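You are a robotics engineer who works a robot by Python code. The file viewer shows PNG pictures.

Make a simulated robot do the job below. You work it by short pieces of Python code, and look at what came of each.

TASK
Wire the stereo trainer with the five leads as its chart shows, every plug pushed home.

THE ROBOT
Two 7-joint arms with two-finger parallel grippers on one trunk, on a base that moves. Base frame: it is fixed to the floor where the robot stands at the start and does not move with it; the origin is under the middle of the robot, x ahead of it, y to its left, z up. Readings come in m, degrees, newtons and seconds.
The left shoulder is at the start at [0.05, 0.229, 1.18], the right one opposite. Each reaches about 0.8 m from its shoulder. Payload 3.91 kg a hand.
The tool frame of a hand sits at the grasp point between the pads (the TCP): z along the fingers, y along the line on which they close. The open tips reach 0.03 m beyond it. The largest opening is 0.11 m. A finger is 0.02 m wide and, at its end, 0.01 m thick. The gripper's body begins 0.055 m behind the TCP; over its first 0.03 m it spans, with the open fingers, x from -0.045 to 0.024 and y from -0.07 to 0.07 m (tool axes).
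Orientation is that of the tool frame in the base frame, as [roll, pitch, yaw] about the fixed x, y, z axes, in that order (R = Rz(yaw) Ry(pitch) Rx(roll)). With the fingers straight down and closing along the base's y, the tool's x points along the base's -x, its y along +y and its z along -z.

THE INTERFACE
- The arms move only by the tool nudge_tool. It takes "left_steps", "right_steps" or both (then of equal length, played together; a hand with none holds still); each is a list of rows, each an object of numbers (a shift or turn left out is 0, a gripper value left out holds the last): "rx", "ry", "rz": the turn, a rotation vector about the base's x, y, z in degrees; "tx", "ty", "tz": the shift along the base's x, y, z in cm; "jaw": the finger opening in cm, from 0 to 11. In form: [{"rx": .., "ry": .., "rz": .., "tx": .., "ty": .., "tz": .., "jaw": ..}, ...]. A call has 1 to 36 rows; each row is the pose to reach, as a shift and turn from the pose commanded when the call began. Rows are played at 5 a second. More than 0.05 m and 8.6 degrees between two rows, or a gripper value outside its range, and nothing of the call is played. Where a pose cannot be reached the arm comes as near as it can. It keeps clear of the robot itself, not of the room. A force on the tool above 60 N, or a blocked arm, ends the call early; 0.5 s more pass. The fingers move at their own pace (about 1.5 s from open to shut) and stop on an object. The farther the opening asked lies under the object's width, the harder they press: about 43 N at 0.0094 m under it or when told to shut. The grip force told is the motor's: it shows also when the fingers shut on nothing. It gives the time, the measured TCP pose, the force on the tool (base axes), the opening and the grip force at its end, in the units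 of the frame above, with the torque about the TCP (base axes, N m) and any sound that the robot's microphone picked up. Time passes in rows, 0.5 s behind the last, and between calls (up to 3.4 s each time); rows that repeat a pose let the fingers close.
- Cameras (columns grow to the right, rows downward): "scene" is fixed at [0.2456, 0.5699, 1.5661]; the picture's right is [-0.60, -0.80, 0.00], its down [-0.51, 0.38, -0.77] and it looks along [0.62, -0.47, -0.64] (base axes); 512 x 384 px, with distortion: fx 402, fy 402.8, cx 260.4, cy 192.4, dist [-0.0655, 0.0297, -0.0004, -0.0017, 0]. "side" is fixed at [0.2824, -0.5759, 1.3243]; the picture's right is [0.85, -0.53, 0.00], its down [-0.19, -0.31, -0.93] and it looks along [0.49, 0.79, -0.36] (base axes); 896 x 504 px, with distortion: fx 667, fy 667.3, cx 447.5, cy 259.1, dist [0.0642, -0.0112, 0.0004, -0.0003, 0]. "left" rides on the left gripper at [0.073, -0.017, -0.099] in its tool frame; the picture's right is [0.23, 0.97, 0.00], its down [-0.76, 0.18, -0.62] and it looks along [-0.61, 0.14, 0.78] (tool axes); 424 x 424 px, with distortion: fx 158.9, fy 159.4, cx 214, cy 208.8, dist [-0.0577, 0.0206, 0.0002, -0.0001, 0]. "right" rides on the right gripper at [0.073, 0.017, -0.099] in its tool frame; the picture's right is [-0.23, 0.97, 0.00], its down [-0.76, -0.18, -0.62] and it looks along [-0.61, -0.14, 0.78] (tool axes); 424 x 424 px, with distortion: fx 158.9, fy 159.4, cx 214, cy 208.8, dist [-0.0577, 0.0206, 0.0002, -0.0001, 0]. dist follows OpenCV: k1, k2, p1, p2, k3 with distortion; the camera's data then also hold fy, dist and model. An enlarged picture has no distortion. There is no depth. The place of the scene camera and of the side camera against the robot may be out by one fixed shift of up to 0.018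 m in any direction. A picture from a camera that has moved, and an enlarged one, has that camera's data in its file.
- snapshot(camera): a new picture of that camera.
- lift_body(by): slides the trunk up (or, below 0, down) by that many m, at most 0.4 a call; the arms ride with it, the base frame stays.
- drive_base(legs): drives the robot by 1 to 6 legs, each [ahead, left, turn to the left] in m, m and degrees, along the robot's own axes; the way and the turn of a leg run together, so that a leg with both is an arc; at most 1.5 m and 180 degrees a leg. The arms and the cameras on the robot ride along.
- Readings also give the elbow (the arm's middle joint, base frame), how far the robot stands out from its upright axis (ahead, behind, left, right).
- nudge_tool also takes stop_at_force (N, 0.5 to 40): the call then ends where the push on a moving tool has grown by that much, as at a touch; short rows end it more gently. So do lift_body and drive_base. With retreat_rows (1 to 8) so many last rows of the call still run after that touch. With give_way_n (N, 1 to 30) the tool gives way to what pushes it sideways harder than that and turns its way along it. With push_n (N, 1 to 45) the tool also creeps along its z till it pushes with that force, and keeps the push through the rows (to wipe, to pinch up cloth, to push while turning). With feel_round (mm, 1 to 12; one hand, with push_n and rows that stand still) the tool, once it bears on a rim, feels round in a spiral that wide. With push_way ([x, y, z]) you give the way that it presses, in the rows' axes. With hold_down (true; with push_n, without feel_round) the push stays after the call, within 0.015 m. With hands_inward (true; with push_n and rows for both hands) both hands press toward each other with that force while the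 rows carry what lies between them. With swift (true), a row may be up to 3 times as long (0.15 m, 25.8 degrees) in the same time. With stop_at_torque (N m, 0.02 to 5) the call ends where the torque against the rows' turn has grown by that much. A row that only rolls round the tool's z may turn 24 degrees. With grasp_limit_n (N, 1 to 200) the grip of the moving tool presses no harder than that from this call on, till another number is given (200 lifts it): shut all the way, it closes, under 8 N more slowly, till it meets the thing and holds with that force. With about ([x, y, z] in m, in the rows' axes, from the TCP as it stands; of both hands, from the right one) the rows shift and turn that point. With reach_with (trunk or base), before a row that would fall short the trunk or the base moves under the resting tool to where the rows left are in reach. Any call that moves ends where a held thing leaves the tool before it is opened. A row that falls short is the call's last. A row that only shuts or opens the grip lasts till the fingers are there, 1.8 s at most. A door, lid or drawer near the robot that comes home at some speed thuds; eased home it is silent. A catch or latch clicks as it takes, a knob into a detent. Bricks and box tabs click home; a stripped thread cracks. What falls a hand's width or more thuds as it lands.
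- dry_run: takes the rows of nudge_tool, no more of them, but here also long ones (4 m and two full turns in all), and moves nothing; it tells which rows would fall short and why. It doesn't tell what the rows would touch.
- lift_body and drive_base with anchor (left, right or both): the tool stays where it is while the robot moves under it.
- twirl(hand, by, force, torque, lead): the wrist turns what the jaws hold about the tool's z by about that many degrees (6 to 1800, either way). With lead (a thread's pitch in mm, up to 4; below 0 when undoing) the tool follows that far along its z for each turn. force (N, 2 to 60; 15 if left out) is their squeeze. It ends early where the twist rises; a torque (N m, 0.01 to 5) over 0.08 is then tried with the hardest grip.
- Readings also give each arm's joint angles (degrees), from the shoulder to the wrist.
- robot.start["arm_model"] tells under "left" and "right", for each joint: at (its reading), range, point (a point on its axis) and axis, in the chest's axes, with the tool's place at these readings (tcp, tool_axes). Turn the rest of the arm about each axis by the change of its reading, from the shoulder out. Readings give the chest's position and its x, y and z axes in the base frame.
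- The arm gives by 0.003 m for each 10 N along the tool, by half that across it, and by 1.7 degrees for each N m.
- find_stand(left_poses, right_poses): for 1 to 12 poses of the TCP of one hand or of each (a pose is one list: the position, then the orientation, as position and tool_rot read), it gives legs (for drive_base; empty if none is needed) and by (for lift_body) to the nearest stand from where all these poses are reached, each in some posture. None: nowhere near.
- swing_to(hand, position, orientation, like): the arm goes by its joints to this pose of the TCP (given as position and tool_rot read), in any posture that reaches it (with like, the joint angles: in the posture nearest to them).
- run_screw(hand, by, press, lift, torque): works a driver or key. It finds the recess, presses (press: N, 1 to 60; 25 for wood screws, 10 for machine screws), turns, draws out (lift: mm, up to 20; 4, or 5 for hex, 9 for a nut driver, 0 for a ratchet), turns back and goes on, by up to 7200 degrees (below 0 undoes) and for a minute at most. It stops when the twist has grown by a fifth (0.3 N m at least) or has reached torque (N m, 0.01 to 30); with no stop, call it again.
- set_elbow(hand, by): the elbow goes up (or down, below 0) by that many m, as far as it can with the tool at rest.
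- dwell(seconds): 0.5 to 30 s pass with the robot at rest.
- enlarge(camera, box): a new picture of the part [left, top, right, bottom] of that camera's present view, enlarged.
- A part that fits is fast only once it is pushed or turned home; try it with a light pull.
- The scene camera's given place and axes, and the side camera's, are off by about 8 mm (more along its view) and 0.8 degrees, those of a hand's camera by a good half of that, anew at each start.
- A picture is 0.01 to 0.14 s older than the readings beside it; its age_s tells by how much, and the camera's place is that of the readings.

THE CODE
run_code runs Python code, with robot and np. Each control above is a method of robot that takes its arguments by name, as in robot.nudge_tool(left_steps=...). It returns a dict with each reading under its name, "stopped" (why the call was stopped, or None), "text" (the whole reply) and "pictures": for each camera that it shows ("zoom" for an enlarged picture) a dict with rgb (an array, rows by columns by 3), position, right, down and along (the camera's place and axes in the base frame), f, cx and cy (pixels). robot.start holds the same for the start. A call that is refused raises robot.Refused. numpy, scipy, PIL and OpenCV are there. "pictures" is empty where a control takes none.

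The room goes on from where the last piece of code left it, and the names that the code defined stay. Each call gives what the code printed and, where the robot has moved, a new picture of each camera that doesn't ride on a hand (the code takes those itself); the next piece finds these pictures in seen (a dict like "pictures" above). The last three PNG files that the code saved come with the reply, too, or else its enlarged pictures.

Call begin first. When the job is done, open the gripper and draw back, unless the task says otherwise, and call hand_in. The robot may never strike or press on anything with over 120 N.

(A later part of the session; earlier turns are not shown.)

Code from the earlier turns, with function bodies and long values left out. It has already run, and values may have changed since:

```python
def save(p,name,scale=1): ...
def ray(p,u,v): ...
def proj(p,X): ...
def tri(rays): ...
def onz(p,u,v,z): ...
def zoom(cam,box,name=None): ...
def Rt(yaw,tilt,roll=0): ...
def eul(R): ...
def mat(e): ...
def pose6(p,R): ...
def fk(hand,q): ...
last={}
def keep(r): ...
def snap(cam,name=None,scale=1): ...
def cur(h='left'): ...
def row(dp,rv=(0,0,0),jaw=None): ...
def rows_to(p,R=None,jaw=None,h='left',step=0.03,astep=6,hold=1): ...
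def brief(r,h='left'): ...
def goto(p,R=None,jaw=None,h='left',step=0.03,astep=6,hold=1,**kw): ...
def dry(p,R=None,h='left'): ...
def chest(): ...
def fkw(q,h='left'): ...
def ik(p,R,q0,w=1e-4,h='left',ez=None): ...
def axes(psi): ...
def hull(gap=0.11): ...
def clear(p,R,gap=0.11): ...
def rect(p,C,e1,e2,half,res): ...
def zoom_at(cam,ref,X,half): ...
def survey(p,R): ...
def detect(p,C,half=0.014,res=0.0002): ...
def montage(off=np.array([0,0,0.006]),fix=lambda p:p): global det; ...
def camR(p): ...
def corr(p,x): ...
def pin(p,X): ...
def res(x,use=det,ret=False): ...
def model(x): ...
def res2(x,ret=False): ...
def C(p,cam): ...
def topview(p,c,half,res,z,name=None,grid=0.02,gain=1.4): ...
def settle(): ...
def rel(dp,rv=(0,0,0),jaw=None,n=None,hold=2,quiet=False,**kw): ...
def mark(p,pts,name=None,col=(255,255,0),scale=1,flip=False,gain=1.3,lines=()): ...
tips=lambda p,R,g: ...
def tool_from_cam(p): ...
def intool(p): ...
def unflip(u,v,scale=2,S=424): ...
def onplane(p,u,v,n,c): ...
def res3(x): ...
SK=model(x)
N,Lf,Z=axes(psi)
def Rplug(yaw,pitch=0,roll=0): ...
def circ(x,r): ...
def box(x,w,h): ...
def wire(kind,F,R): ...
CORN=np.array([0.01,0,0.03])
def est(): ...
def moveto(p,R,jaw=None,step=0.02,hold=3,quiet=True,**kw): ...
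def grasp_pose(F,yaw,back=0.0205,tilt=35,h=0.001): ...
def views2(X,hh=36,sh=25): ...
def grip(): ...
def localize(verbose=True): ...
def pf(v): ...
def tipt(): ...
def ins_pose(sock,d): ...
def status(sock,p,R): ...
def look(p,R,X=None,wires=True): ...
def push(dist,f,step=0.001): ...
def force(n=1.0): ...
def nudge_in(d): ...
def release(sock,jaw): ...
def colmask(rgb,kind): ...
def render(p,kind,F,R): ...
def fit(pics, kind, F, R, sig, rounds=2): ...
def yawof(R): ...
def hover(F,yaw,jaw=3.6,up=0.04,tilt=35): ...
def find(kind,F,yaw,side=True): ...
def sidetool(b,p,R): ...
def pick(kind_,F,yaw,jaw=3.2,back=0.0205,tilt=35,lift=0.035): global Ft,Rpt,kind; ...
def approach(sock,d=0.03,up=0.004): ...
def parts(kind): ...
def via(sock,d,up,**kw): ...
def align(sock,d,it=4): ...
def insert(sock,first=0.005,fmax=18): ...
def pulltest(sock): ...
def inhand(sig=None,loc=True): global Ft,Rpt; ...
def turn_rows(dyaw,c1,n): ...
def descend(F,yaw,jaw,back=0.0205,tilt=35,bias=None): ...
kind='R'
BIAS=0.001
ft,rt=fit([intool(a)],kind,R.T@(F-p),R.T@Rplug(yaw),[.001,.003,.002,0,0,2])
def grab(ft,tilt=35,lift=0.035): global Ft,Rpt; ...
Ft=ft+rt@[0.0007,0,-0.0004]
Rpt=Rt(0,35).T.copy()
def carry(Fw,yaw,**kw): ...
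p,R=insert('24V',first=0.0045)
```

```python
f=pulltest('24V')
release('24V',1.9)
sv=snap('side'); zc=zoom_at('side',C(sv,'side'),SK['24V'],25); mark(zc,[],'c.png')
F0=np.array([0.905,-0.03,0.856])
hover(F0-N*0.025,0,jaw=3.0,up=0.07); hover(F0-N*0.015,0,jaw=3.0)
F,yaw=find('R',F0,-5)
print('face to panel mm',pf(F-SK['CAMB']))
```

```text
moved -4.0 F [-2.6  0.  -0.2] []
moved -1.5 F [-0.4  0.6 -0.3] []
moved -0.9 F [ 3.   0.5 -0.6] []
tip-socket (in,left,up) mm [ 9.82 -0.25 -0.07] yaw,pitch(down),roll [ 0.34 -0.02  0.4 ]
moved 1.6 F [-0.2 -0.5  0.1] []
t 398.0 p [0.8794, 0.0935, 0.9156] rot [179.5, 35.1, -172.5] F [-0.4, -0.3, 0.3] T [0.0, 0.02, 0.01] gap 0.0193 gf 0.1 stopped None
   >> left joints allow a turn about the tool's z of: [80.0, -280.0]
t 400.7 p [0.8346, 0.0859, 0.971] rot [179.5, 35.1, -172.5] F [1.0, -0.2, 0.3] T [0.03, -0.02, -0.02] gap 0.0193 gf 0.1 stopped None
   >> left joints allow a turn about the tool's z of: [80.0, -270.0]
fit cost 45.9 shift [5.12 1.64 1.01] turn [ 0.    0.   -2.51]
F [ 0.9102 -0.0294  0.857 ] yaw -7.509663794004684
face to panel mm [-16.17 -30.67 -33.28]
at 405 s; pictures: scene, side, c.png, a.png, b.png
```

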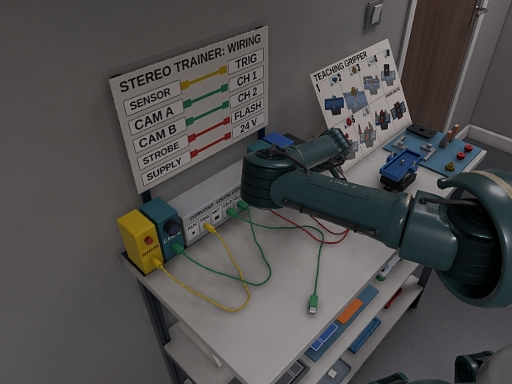

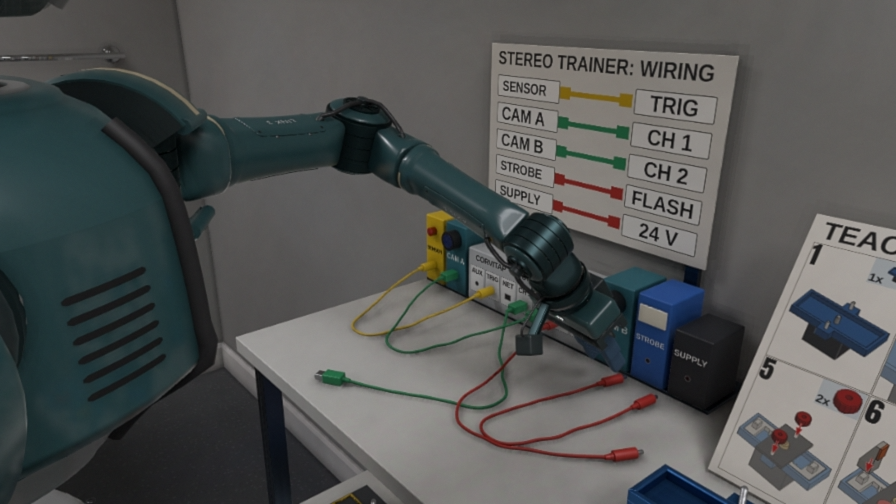

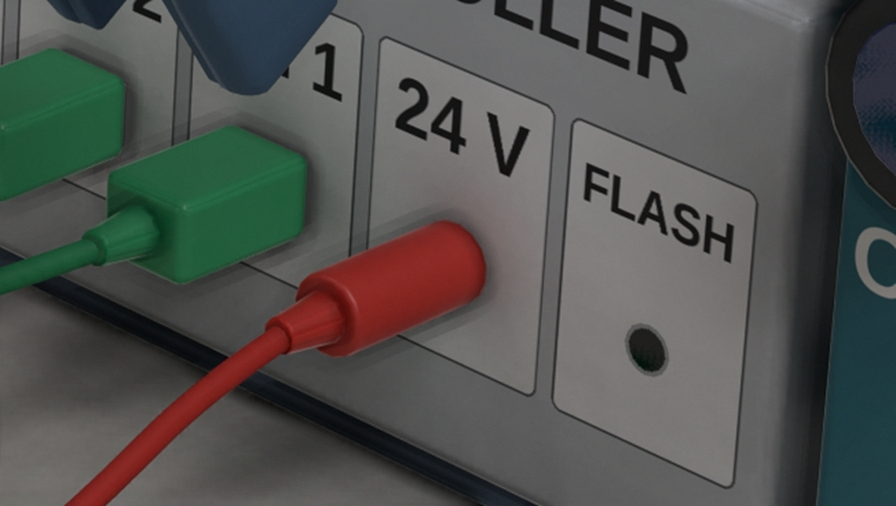

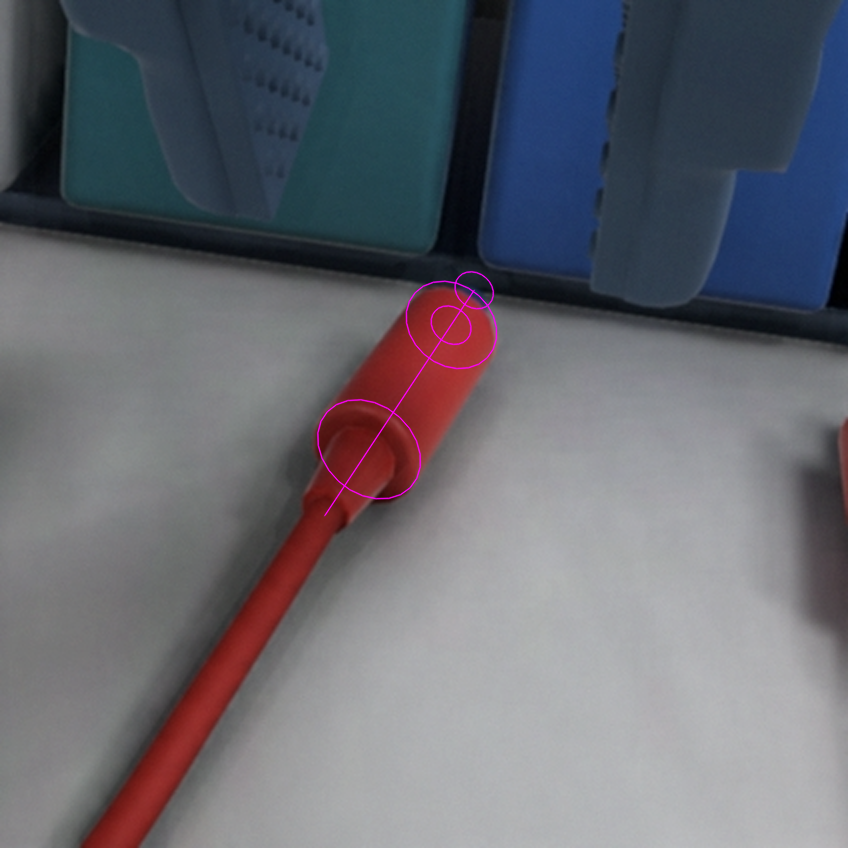

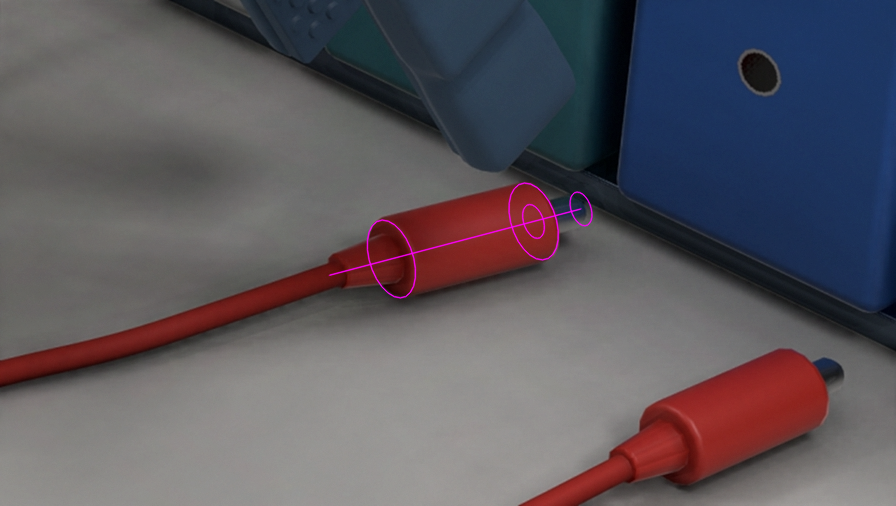

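```python
def pick2(kind_,F,yaw,jaw,back=0.0205,tilt=35,bias=0.0):
    global kind,BIAS
    kind=kind_; BIAS=bias
    p,R=descend(F,yaw,jaw,back,tilt)
    if (p+R@CORN)[2]>0.8522:
        r=keep(robot.nudge_tool(left_steps=[row([0,0,-0.0006*(i+1)]) for i in range(10)],stop_at_force=3)); print('again',r['stopped'] and r['stopped'][:20])
        p,R,_=est(); print('corner',p+R@CORN)
    a,b=views2(F)
    ft,rt=fit([intool(a)],kind,R.T@(F-p),R.T@Rplug(yaw),[.001,.003,.001,0,0,2])
    print('axis above corner mm',round((ft-CORN)@rt[:,2]*1000,1),'face ahead of corner',round((ft-CORN)@rt[:,0]*1000,1),'y',round(ft[1]*1000,1))
    mark(intool(a),[],'a.png',scale=2,flip=True,lines=wire(kind,ft,rt)); mark(C(b,'side'),[],'b.png')
    return ft,rt
F[2]=0.8563
ft,rt=pick2('R',F,-6.5,2.6)
```

```text
fit cost 19.0 shift [-1.08  0.28 -0.19] turn [ 0.    0.   -1.56]
correction mm [0.25 0.51 0.  ]
stopped in row 16 (l [0.8794, -0.0251, 0.8799] [-0.2, 0.2, 0.7]
corner [ 0.8894 -0.0263  0.8505] want [ 0.8898 -0.0271  0.851 ]
fit cost 24.5 shift [-0.5   1.    0.29] turn [ 0.    0.   -1.53]
axis above corner mm 6.1 face ahead of corner 20.5 y -0.1
at 413 s; pictures: scene, side, a.png, b.png
```

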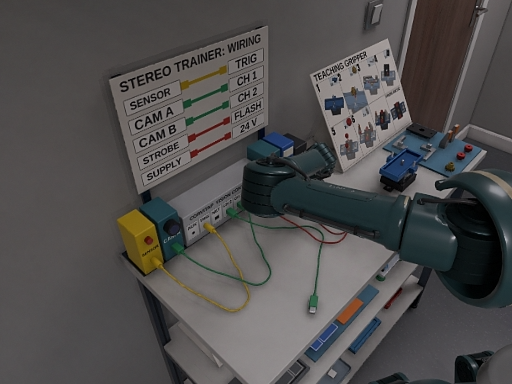

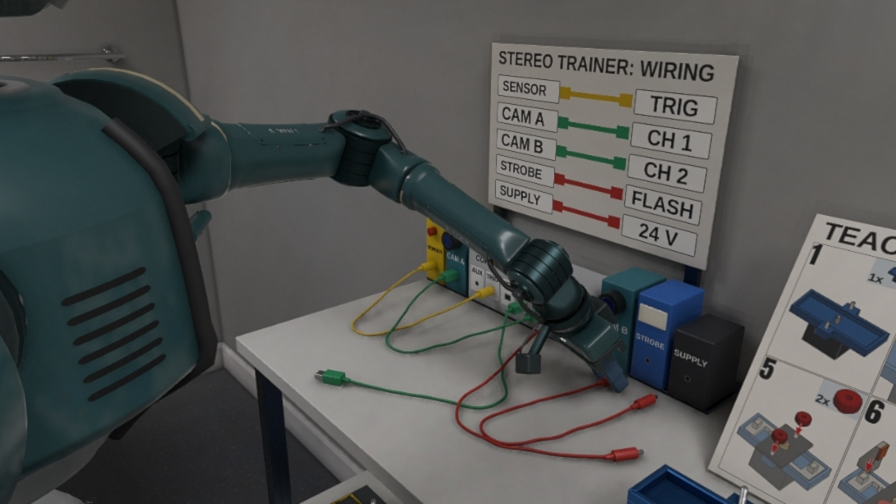

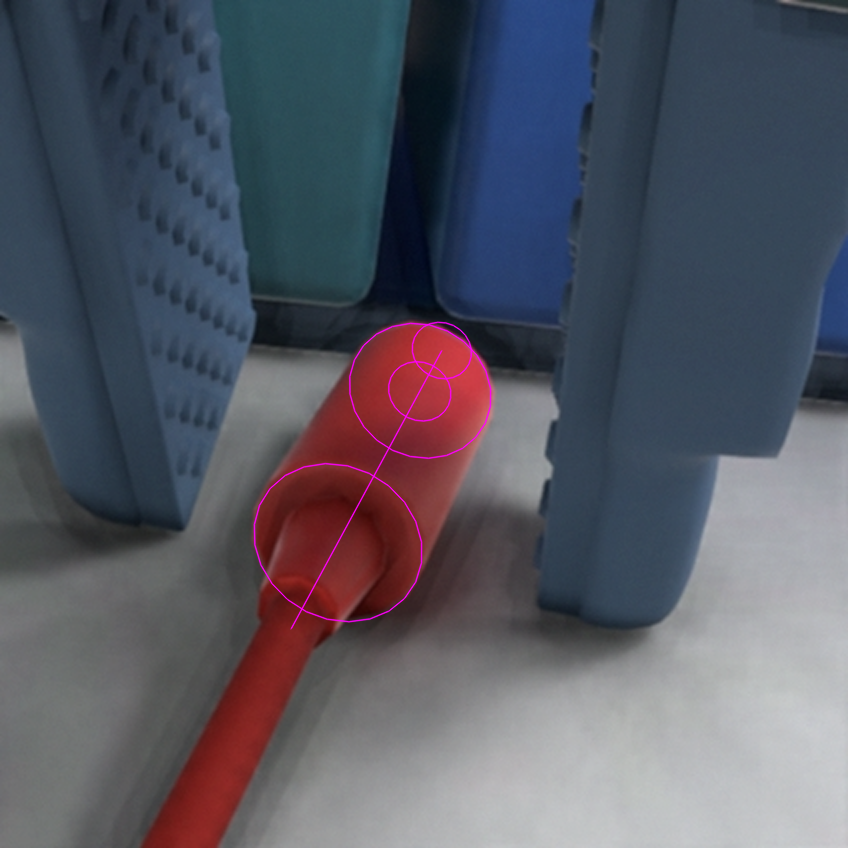

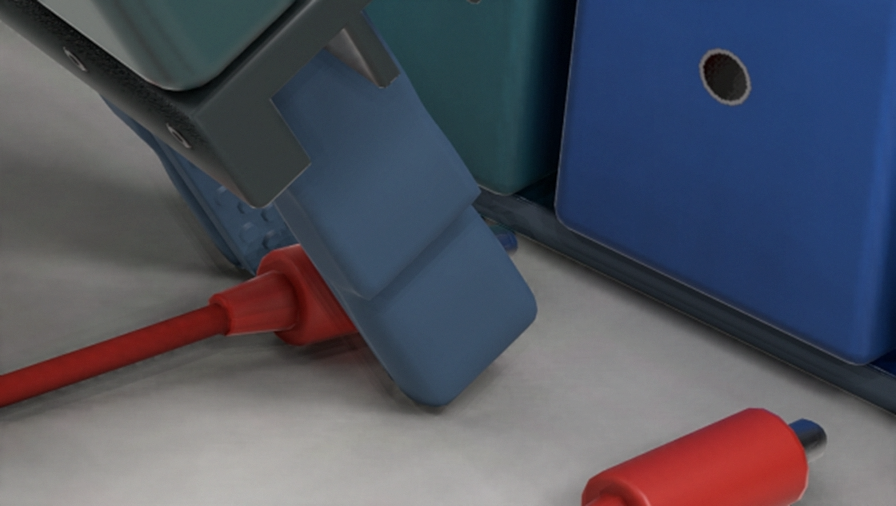

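```python
grab(ft,lift=0.006)
rel(-N*0.025+Z*0.02,n=5,quiet=True,stop_at_force=6)
carry([0.872,0.005,0.895],-18)
inhand([.001,.0002,.001,0,0,0])
```

```text
t 414.4 p [0.8801, -0.0256, 0.8818] rot [-179.9, 34.9, 173.6] F [-0.1, 1.3, 0.0] T [0.01, 0.03, 0.0] gap 0.0117 gf 42.8 stopped None
   >> left joints allow a turn about the tool's z of: [90.0, -310.0]
loc ['FLASH', 'STROBE'] shift mm [ 0.45 -0.55  0.37] res 0.03
fit cost 87.4 shift [ 0.82 -0.16 -1.41] turn [0. 0. 0.]
Ft [-0.0101 -0.0002  0.0384] tilt 35.0 finger front behind face mm 4.9
at 422 s; pictures: scene, side, a.png, b.png
```

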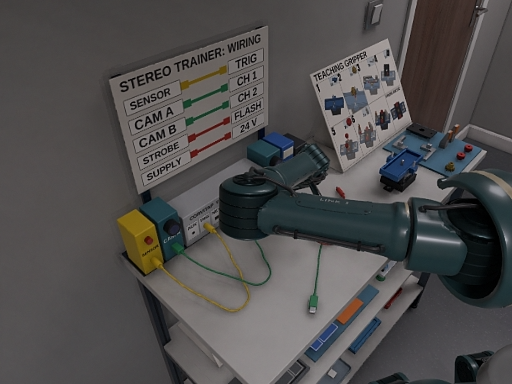

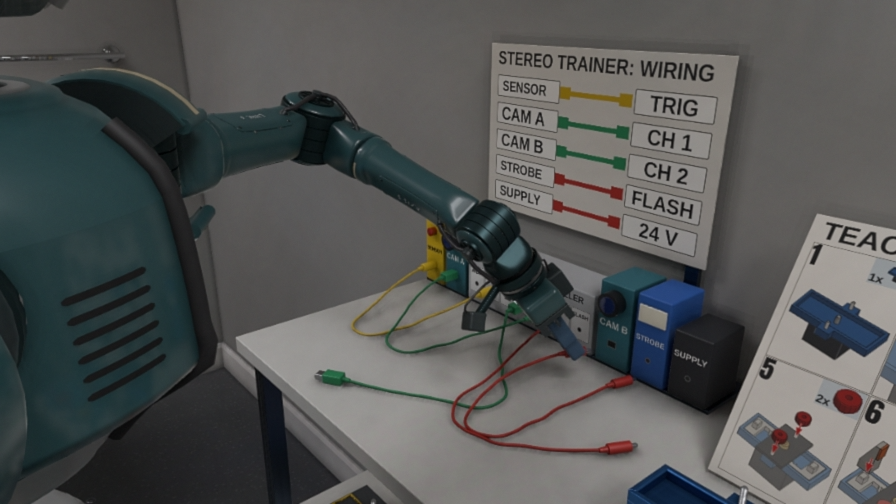

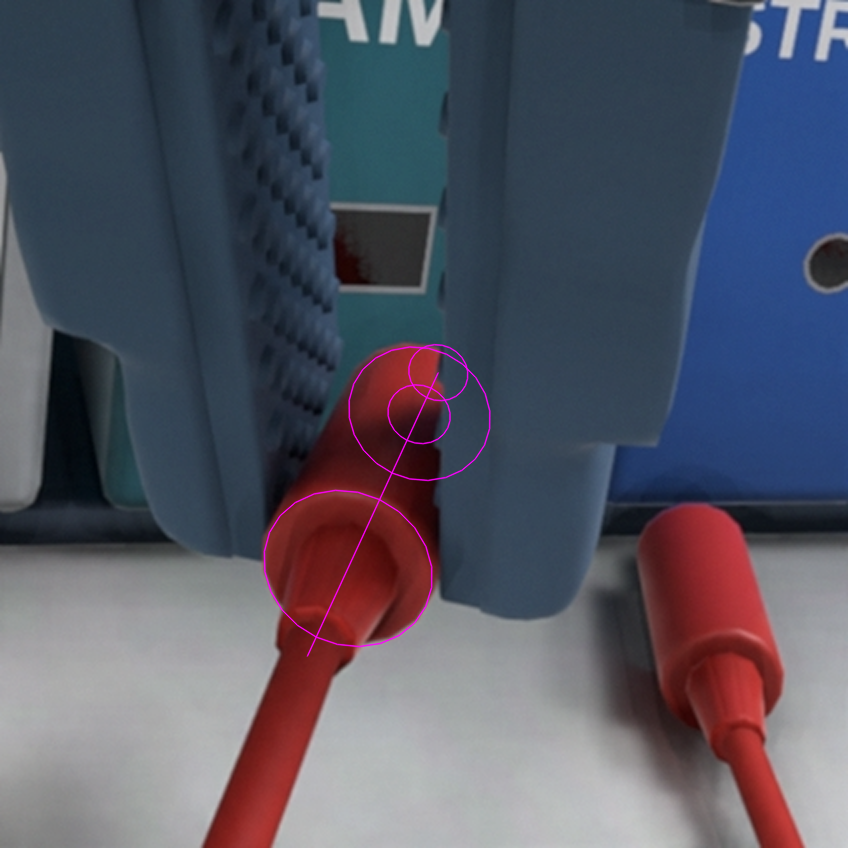

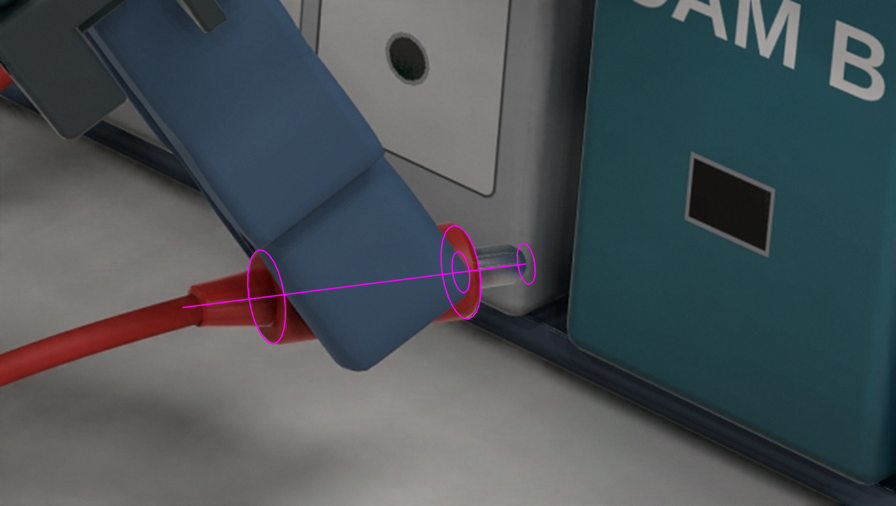

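```python
via('FLASH',0.02,0.018)
via('FLASH',0.010,0.002)
p,R=align('FLASH',0.004,it=2)
a,b=look(p,R)
```

```text
loc ['CAMB', 'STROBE', 'NET', 'AUX'] shift mm [-0.42  0.27 -0.04] res 0.1
tip-socket (in,left,up) mm [-11.19  -0.02   2.73] yaw,pitch(down),roll [ 0.1  -0.09  0.21]
loc ['CAMB', 'STROBE', 'NET', 'AUX'] shift mm [ 0.62 -0.    0.69] res 0.1
tip-socket (in,left,up) mm [-3.14  0.38  0.97] yaw,pitch(down),roll [-0.3   0.26 -0.15]
loc ['CAMB', 'STROBE', 'NET', 'AUX'] shift mm [0.17 0.44 0.19] res 0.13
tip-socket (in,left,up) mm [-3.33 -0.77 -0.62] yaw,pitch(down),roll [-0.32  0.23 -0.18]
at 431 s; pictures: scene, side, a.png, b.png
```

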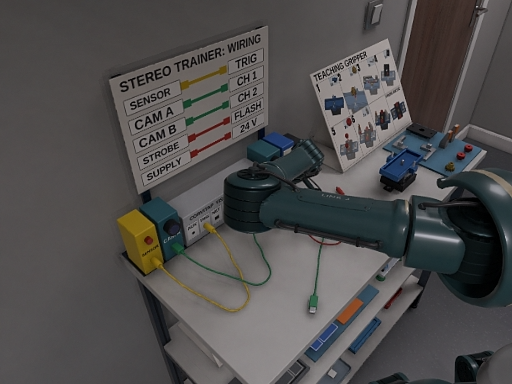

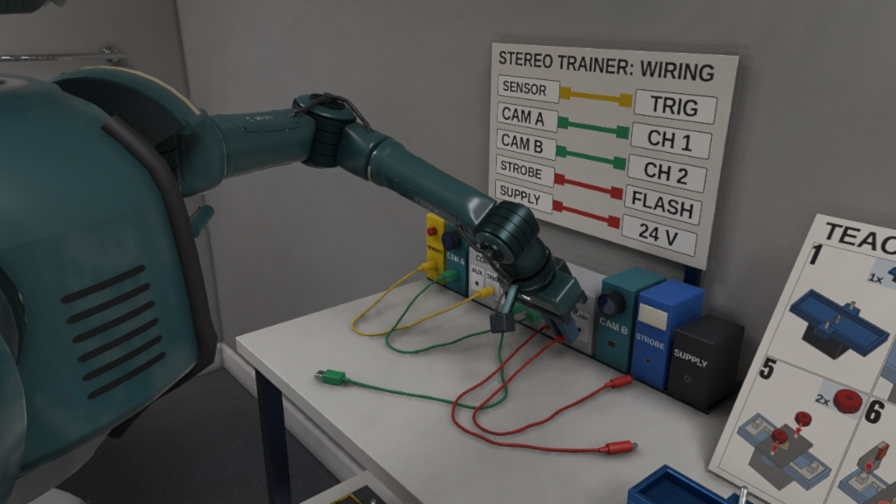

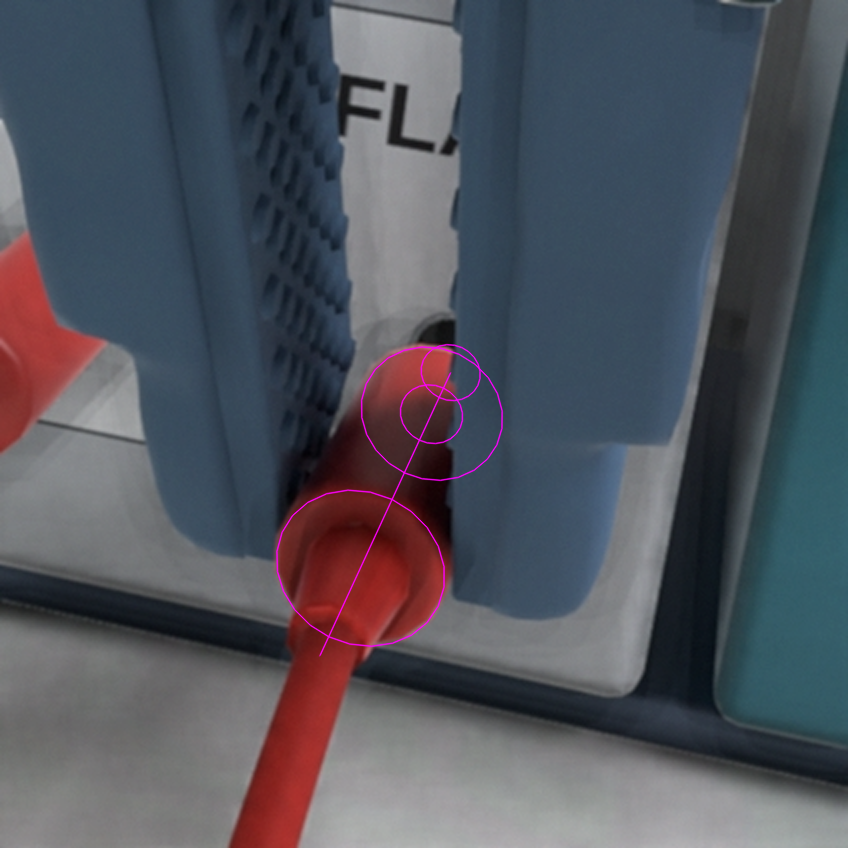

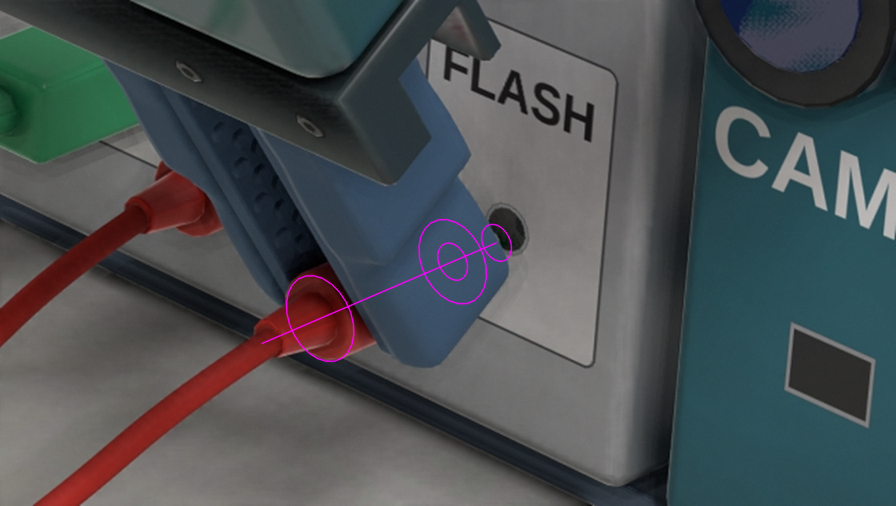

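```python
p,R=insert('FLASH',first=0.0045)
a,b=look(p,R)
```

```text
entry None [] F [-4.4999 -1.2169  0.9   ]
tip-socket (in,left,up) mm [ 2.7  -0.25 -0.97] yaw,pitch(down),roll [-0.56  0.44 -0.22]
push 0.0108 18 | None | F [-12.0006   0.7903   3.9   ] [-12.5754   0.2615   3.    ] T [-0.01, 0.2, 0.04] ['heard: snap'] []
tip-socket (in,left,up) mm [ 9.69 -0.23 -0.87] yaw,pitch(down),roll [-0.43  0.79 -0.07]
at 438 s; pictures: scene, side, a.png, b.png
```

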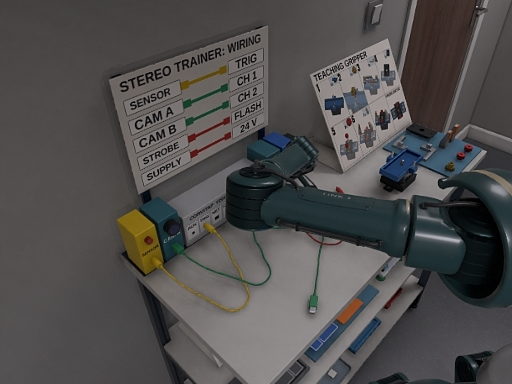

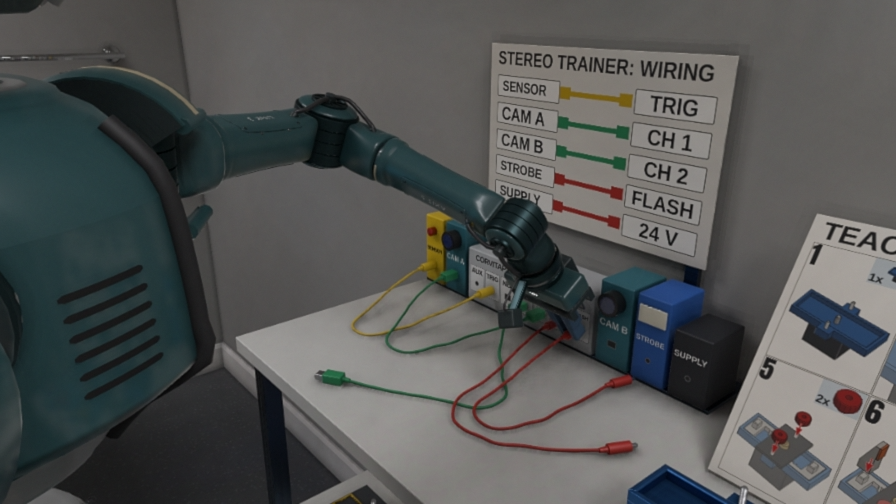

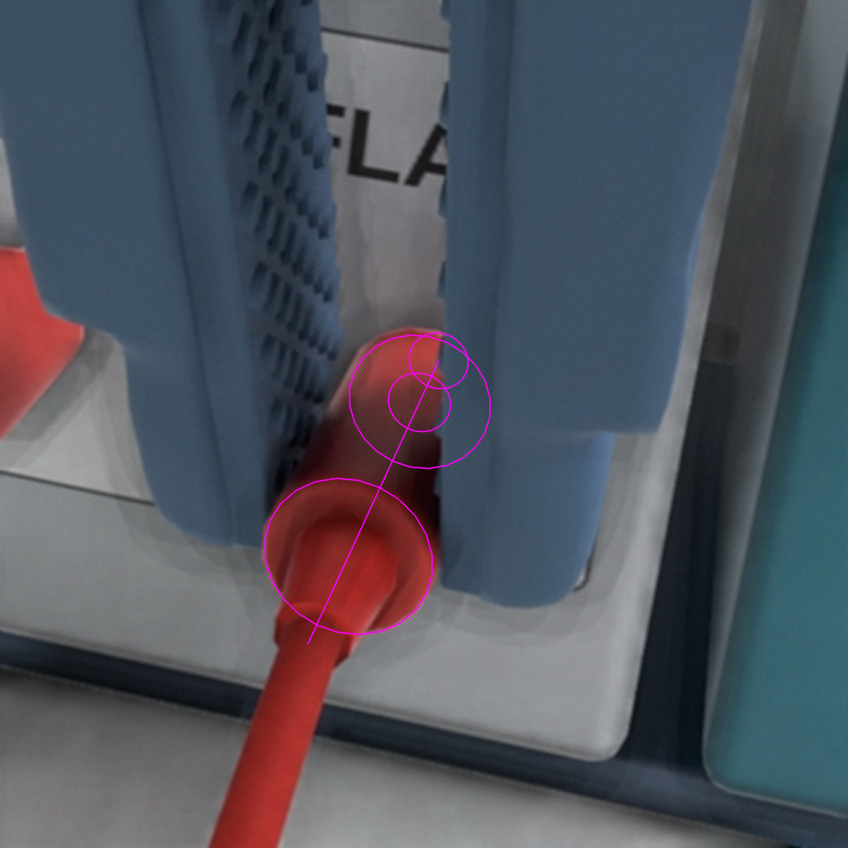

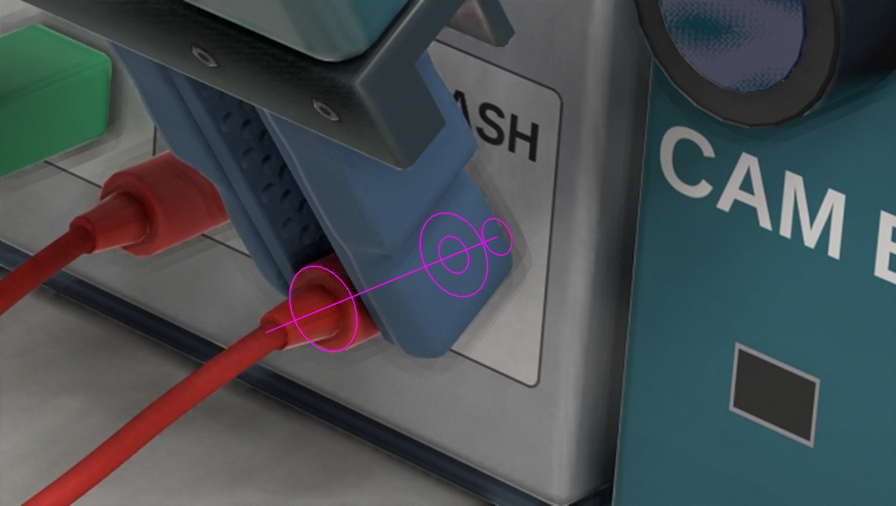

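```python
f=pulltest('FLASH')
release('FLASH',1.9)
sv=snap('side'); zc=zoom_at('side',C(sv,'side'),SK['FLASH'],25); mark(zc,[],'c.png')
moveto([0.74,0.16,1.0],Rt(30,20),jaw=4)
print(last['left_joint angles'],last['left_elbow'])
F0=np.array([0.569,0.188,0.8565])
zt=zoom('side',[300,340,440,420]); F,Rp=fit([C(zt,'side')],'G',F0,Rplug(126),[.01,.01,0,0,0,15],3); yaw=yawof(Rp); print(F,yaw)
mark(C(zt,'side'),[],'b.png',lines=wire('G',F,Rp))
pg,R=grasp_pose(F,yaw); r=dry(pg+[0,0,0.06],R)
```

```text
moved -4.0 F [-2.9 -1.   0.9] []
moved -1.6 F [-0.1  0.3 -0.6] []
moved -0.8 F [ 4.  -0.3 -1.5] []
tip-socket (in,left,up) mm [ 9.72 -0.25 -0.82] yaw,pitch(down),roll [-0.38  0.22 -0.22]
moved 1.9 F [-2.8 -0.3  1.5] []
t 449.2 p [0.8859, 0.0569, 0.9129] rot [-179.9, 35.0, -172.6] F [0.3, 0.0, 0.4] T [-0.02, 0.0, 0.02] gap 0.0194 gf 0.0 stopped None
   >> left joints allow a turn about the tool's z of: [90.0, -300.0]
t 452.0 p [0.8376, 0.0519, 0.9719] rot [-179.8, 35.1, -172.6] F [0.3, -0.1, -0.1] T [0.0, -0.02, -0.01] gap 0.0194 gf 0.1 stopped None
   >> left joints allow a turn about the tool's z of: [80.0, -300.0]
[94.3, 86.5, -96.1, 125.5, -110.9, 89.8, -85.3] [0.5333, 0.3878, 1.1869]
fit cost 20.1 shift [-1.81 -2.34  0.  ] turn [0.   0.   1.31]
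[0.5717 0.1877 0.8565] 127.31371781708428
every row is in reach
at 455 s; pictures: scene, side, c.png, b.png
```

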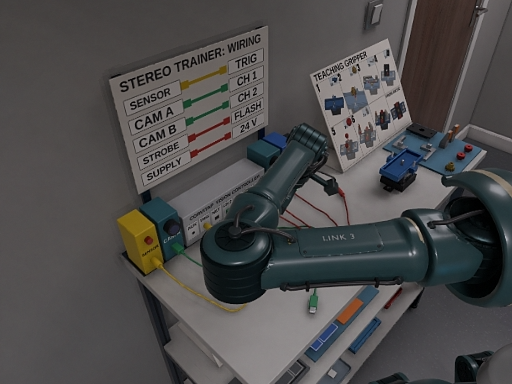

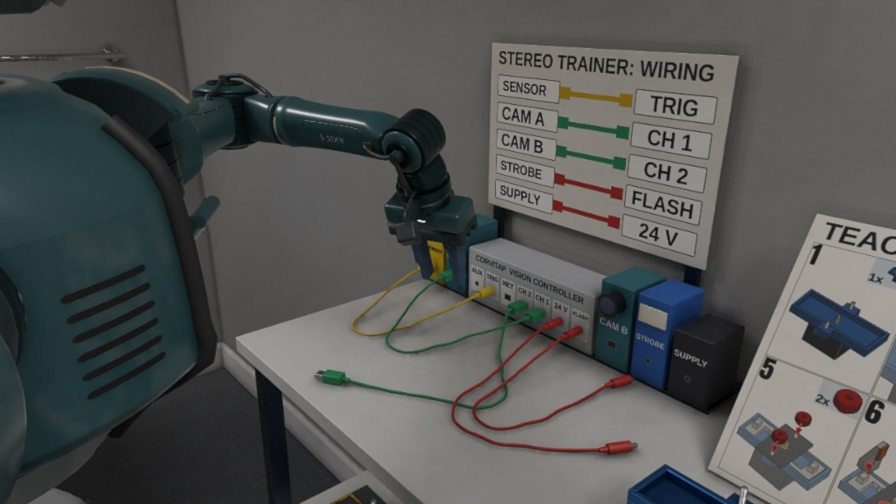

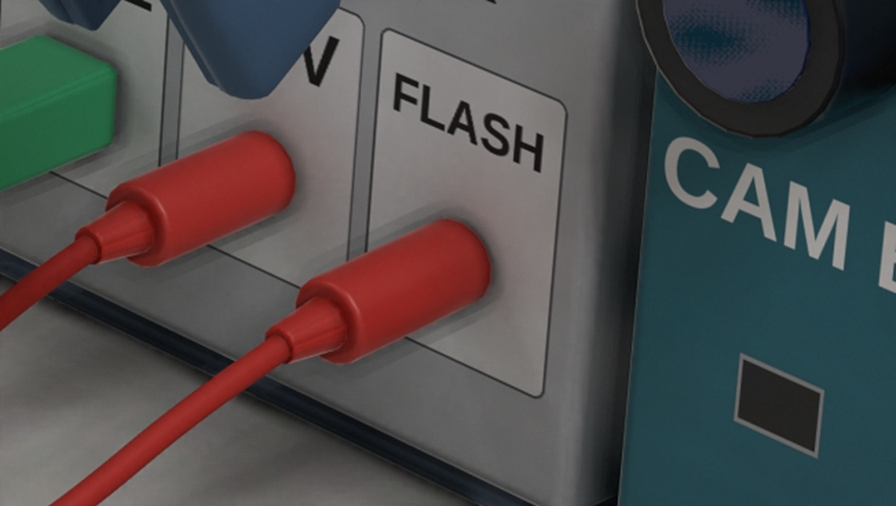

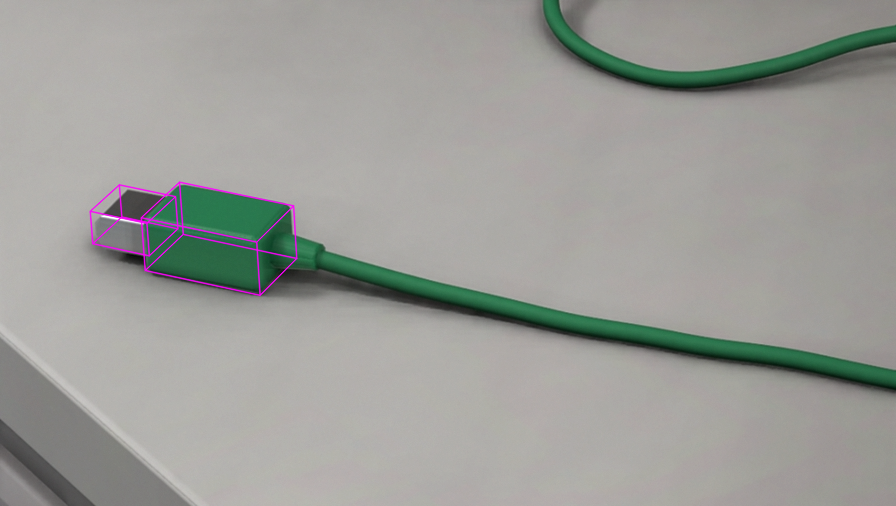

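```python
hover(F,yaw,jaw=3.6,up=0.06); hover(F,yaw,jaw=3.6); print(cur()[0],last['left_joint angles'],last['left_elbow'])
F,yaw=find('G',F,yaw)
```

```text
[0.588  0.1632 0.9207] [78.7, 75.5, -101.4, 126.0, -90.8, 105.8, 25.1] [0.5784, 0.3507, 1.1652]
fit cost 180.6 shift [ 0.17 -0.14 -0.24] turn [0.   0.   2.24]
F [0.5713 0.1876 0.8563] yaw 129.55395702226608
at 462 s; pictures: scene, side, a.png, b.png
```

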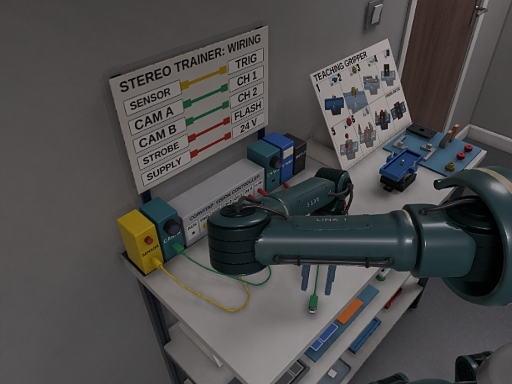

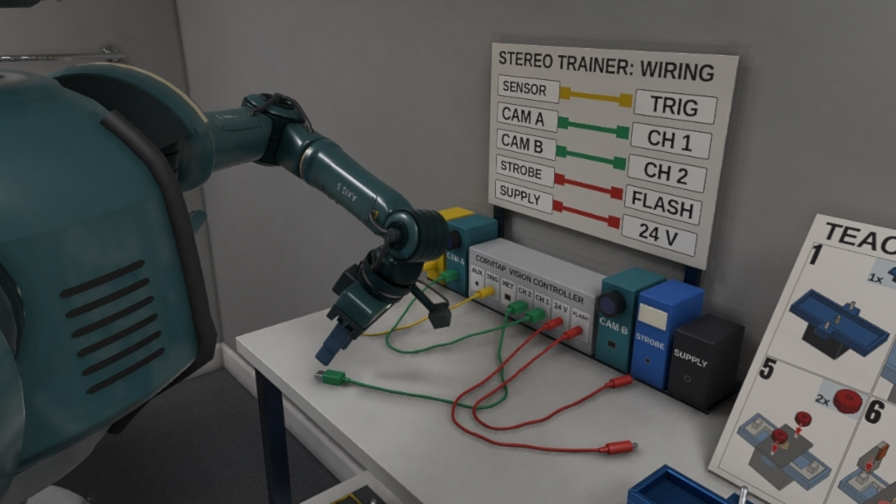

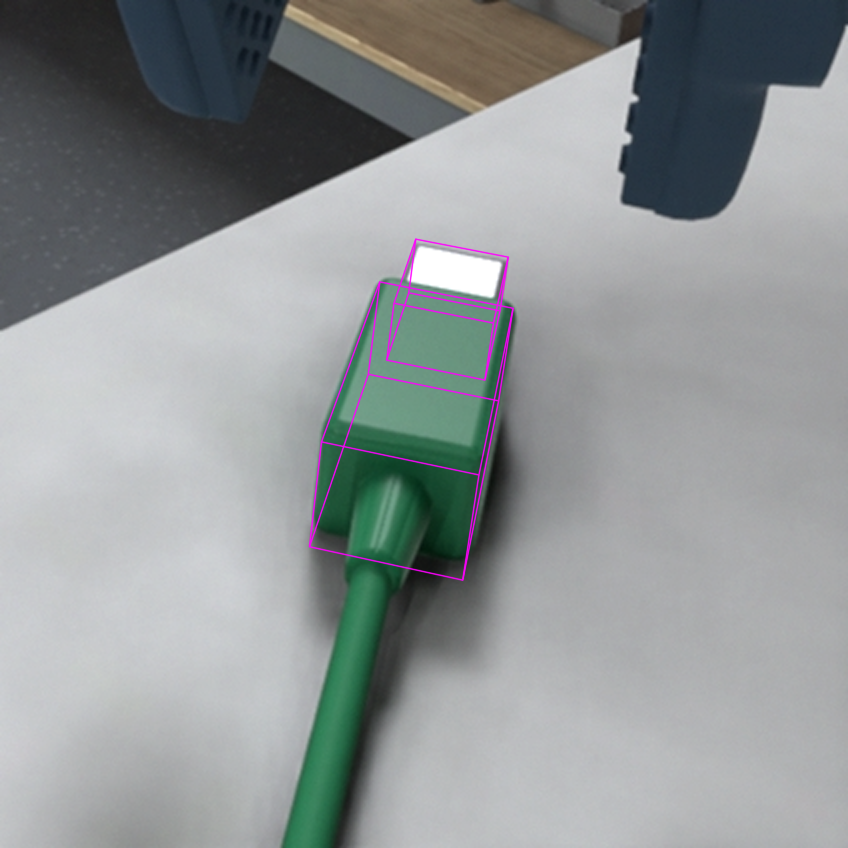

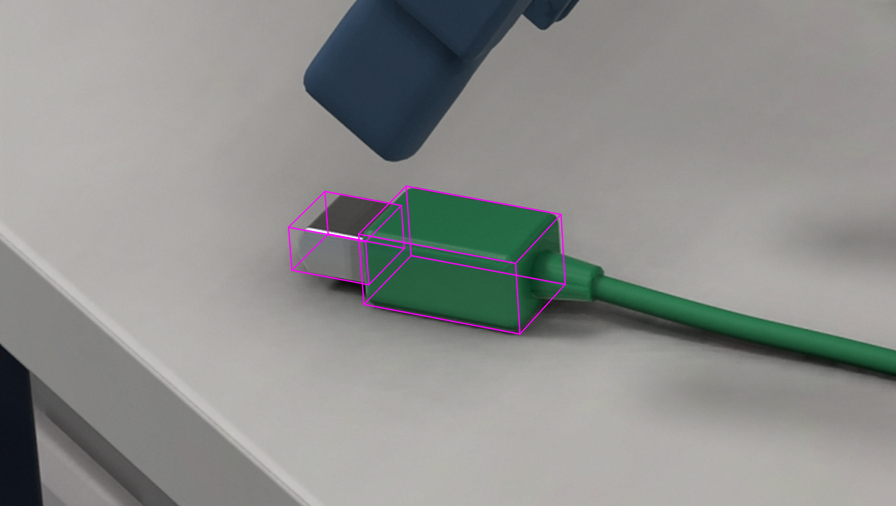

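```python
ft,rt=pick2('G',F,128,3.2)
if abs(ft[1])>0.001: rel(cur()[1]@[0,ft[1]*0.7,0],n=1,quiet=True)
grab(ft,lift=0.035)
inhand([.001,.0002,.001,0,0,0],loc=False)
```

```text
fit cost 174.9 shift [-0.49 -0.11 -0.41] turn [0.   0.   2.08]
correction mm [1.12 0.74 0.  ]
fit cost 179.5 shift [-0.28  0.08 -0.5 ] turn [0. 0. 2.]
correction mm [-0.24  0.33  0.  ]
stopped in row 15 (l [0.5887, 0.1647, 0.8791] [-0.4, -0.1, -0.1]
corner [0.5835 0.1719 0.8499] want [0.5841 0.1715 0.851 ]
fit cost 212.0 shift [ 0.01  0.28 -1.11] turn [0.  0.  2.2]
axis above corner mm 5.2 face ahead of corner 19.9 y 0.7
t 471.9 p [0.5887, 0.1646, 0.8808] rot [-179.5, 34.9, -51.5] F [0.3, -1.0, 0.0] T [0.0, -0.01, 0.01] gap 0.0154 gf 42.7 stopped None
   >> left joints allow a turn about the tool's z of: [190.0, -140.0]
fit cost 304.8 shift [ 0.07 -0.07 -0.26] turn [0. 0. 0.]
Ft [-0.0092 -0.0001  0.0374] tilt 35.0 finger front behind face mm 3.6
at 474 s; pictures: scene, side, a.png, b.png
```

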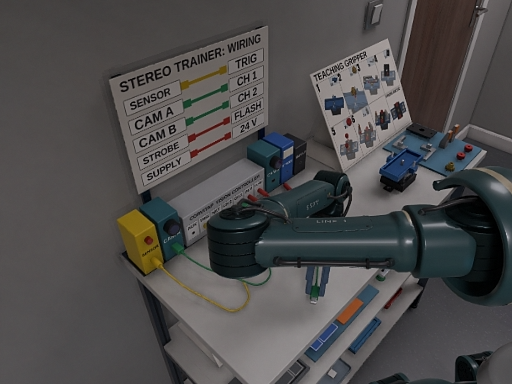

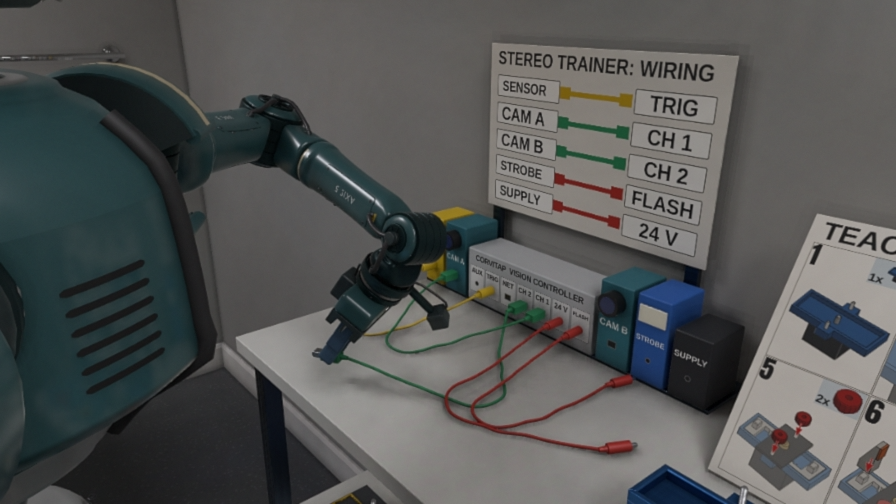

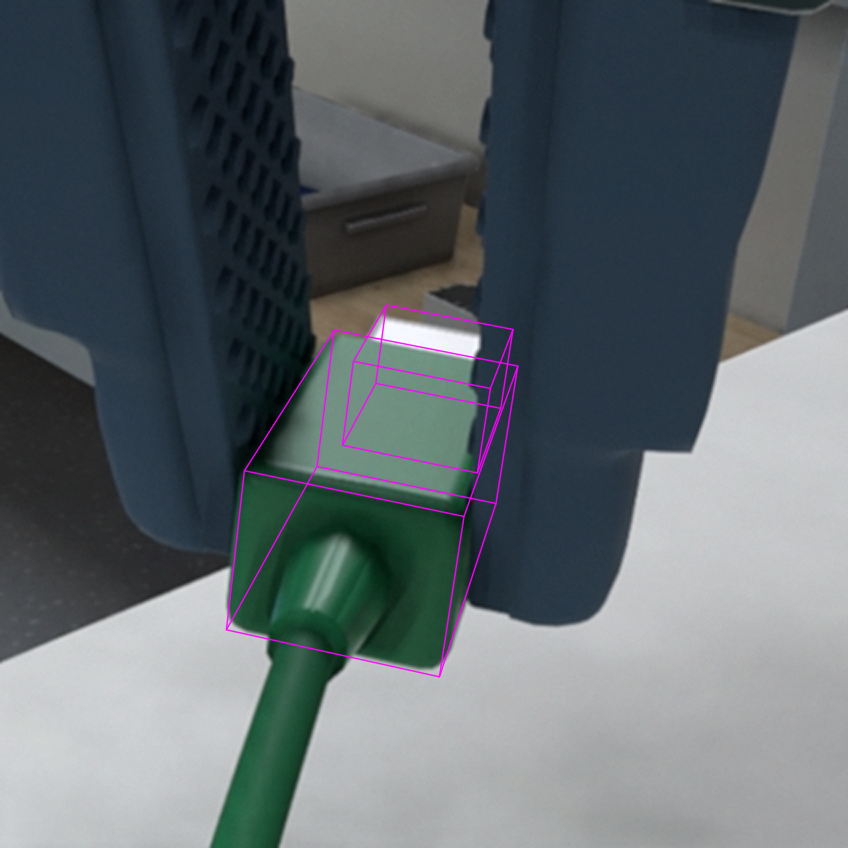

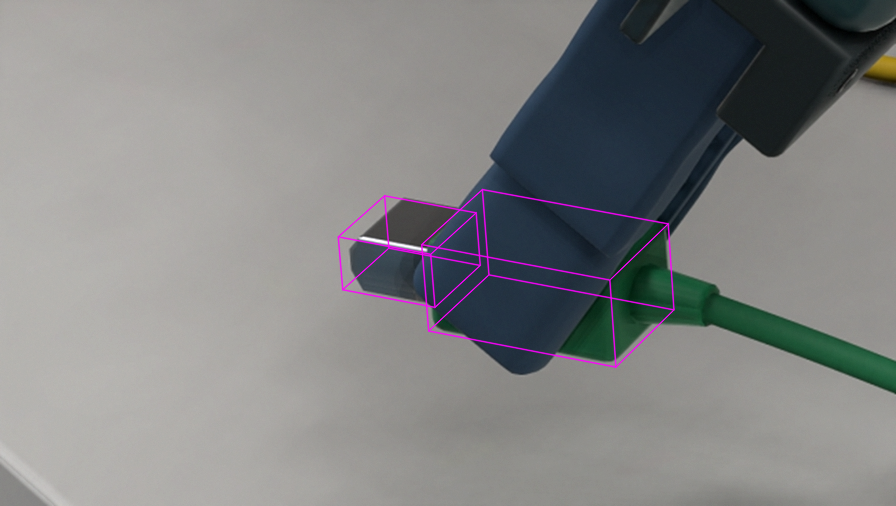

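```python
Fw=np.array([0.56,0.325,0.885]); R=Rplug(128)@Rpt.T
r=dry(Fw-R@Ft,R)
if 'every row' in r['text']:
    r=moveto(Fw-R@Ft,R,step=0.01,stop_at_force=3); brief(r); print(last['left_joint angles'])
zt=zoom('side',[280,280,660,494]); mark(zt,[],'b.png');
```

```text
every row is in reach
t 480.9 p [0.5774, 0.3029, 0.9093] rot [179.8, 34.8, -51.8] F [0.5, -0.1, 0.4] T [-0.01, 0.03, 0.02] gap 0.0154 gf 42.7 stopped None
   >> left joints allow a turn about the tool's z of: [170.0, -170.0]
[72.4, 100.6, -100.6, 125.1, -103.8, 100.3, 0.5]
at 481 s; pictures: scene, side, b.png
```

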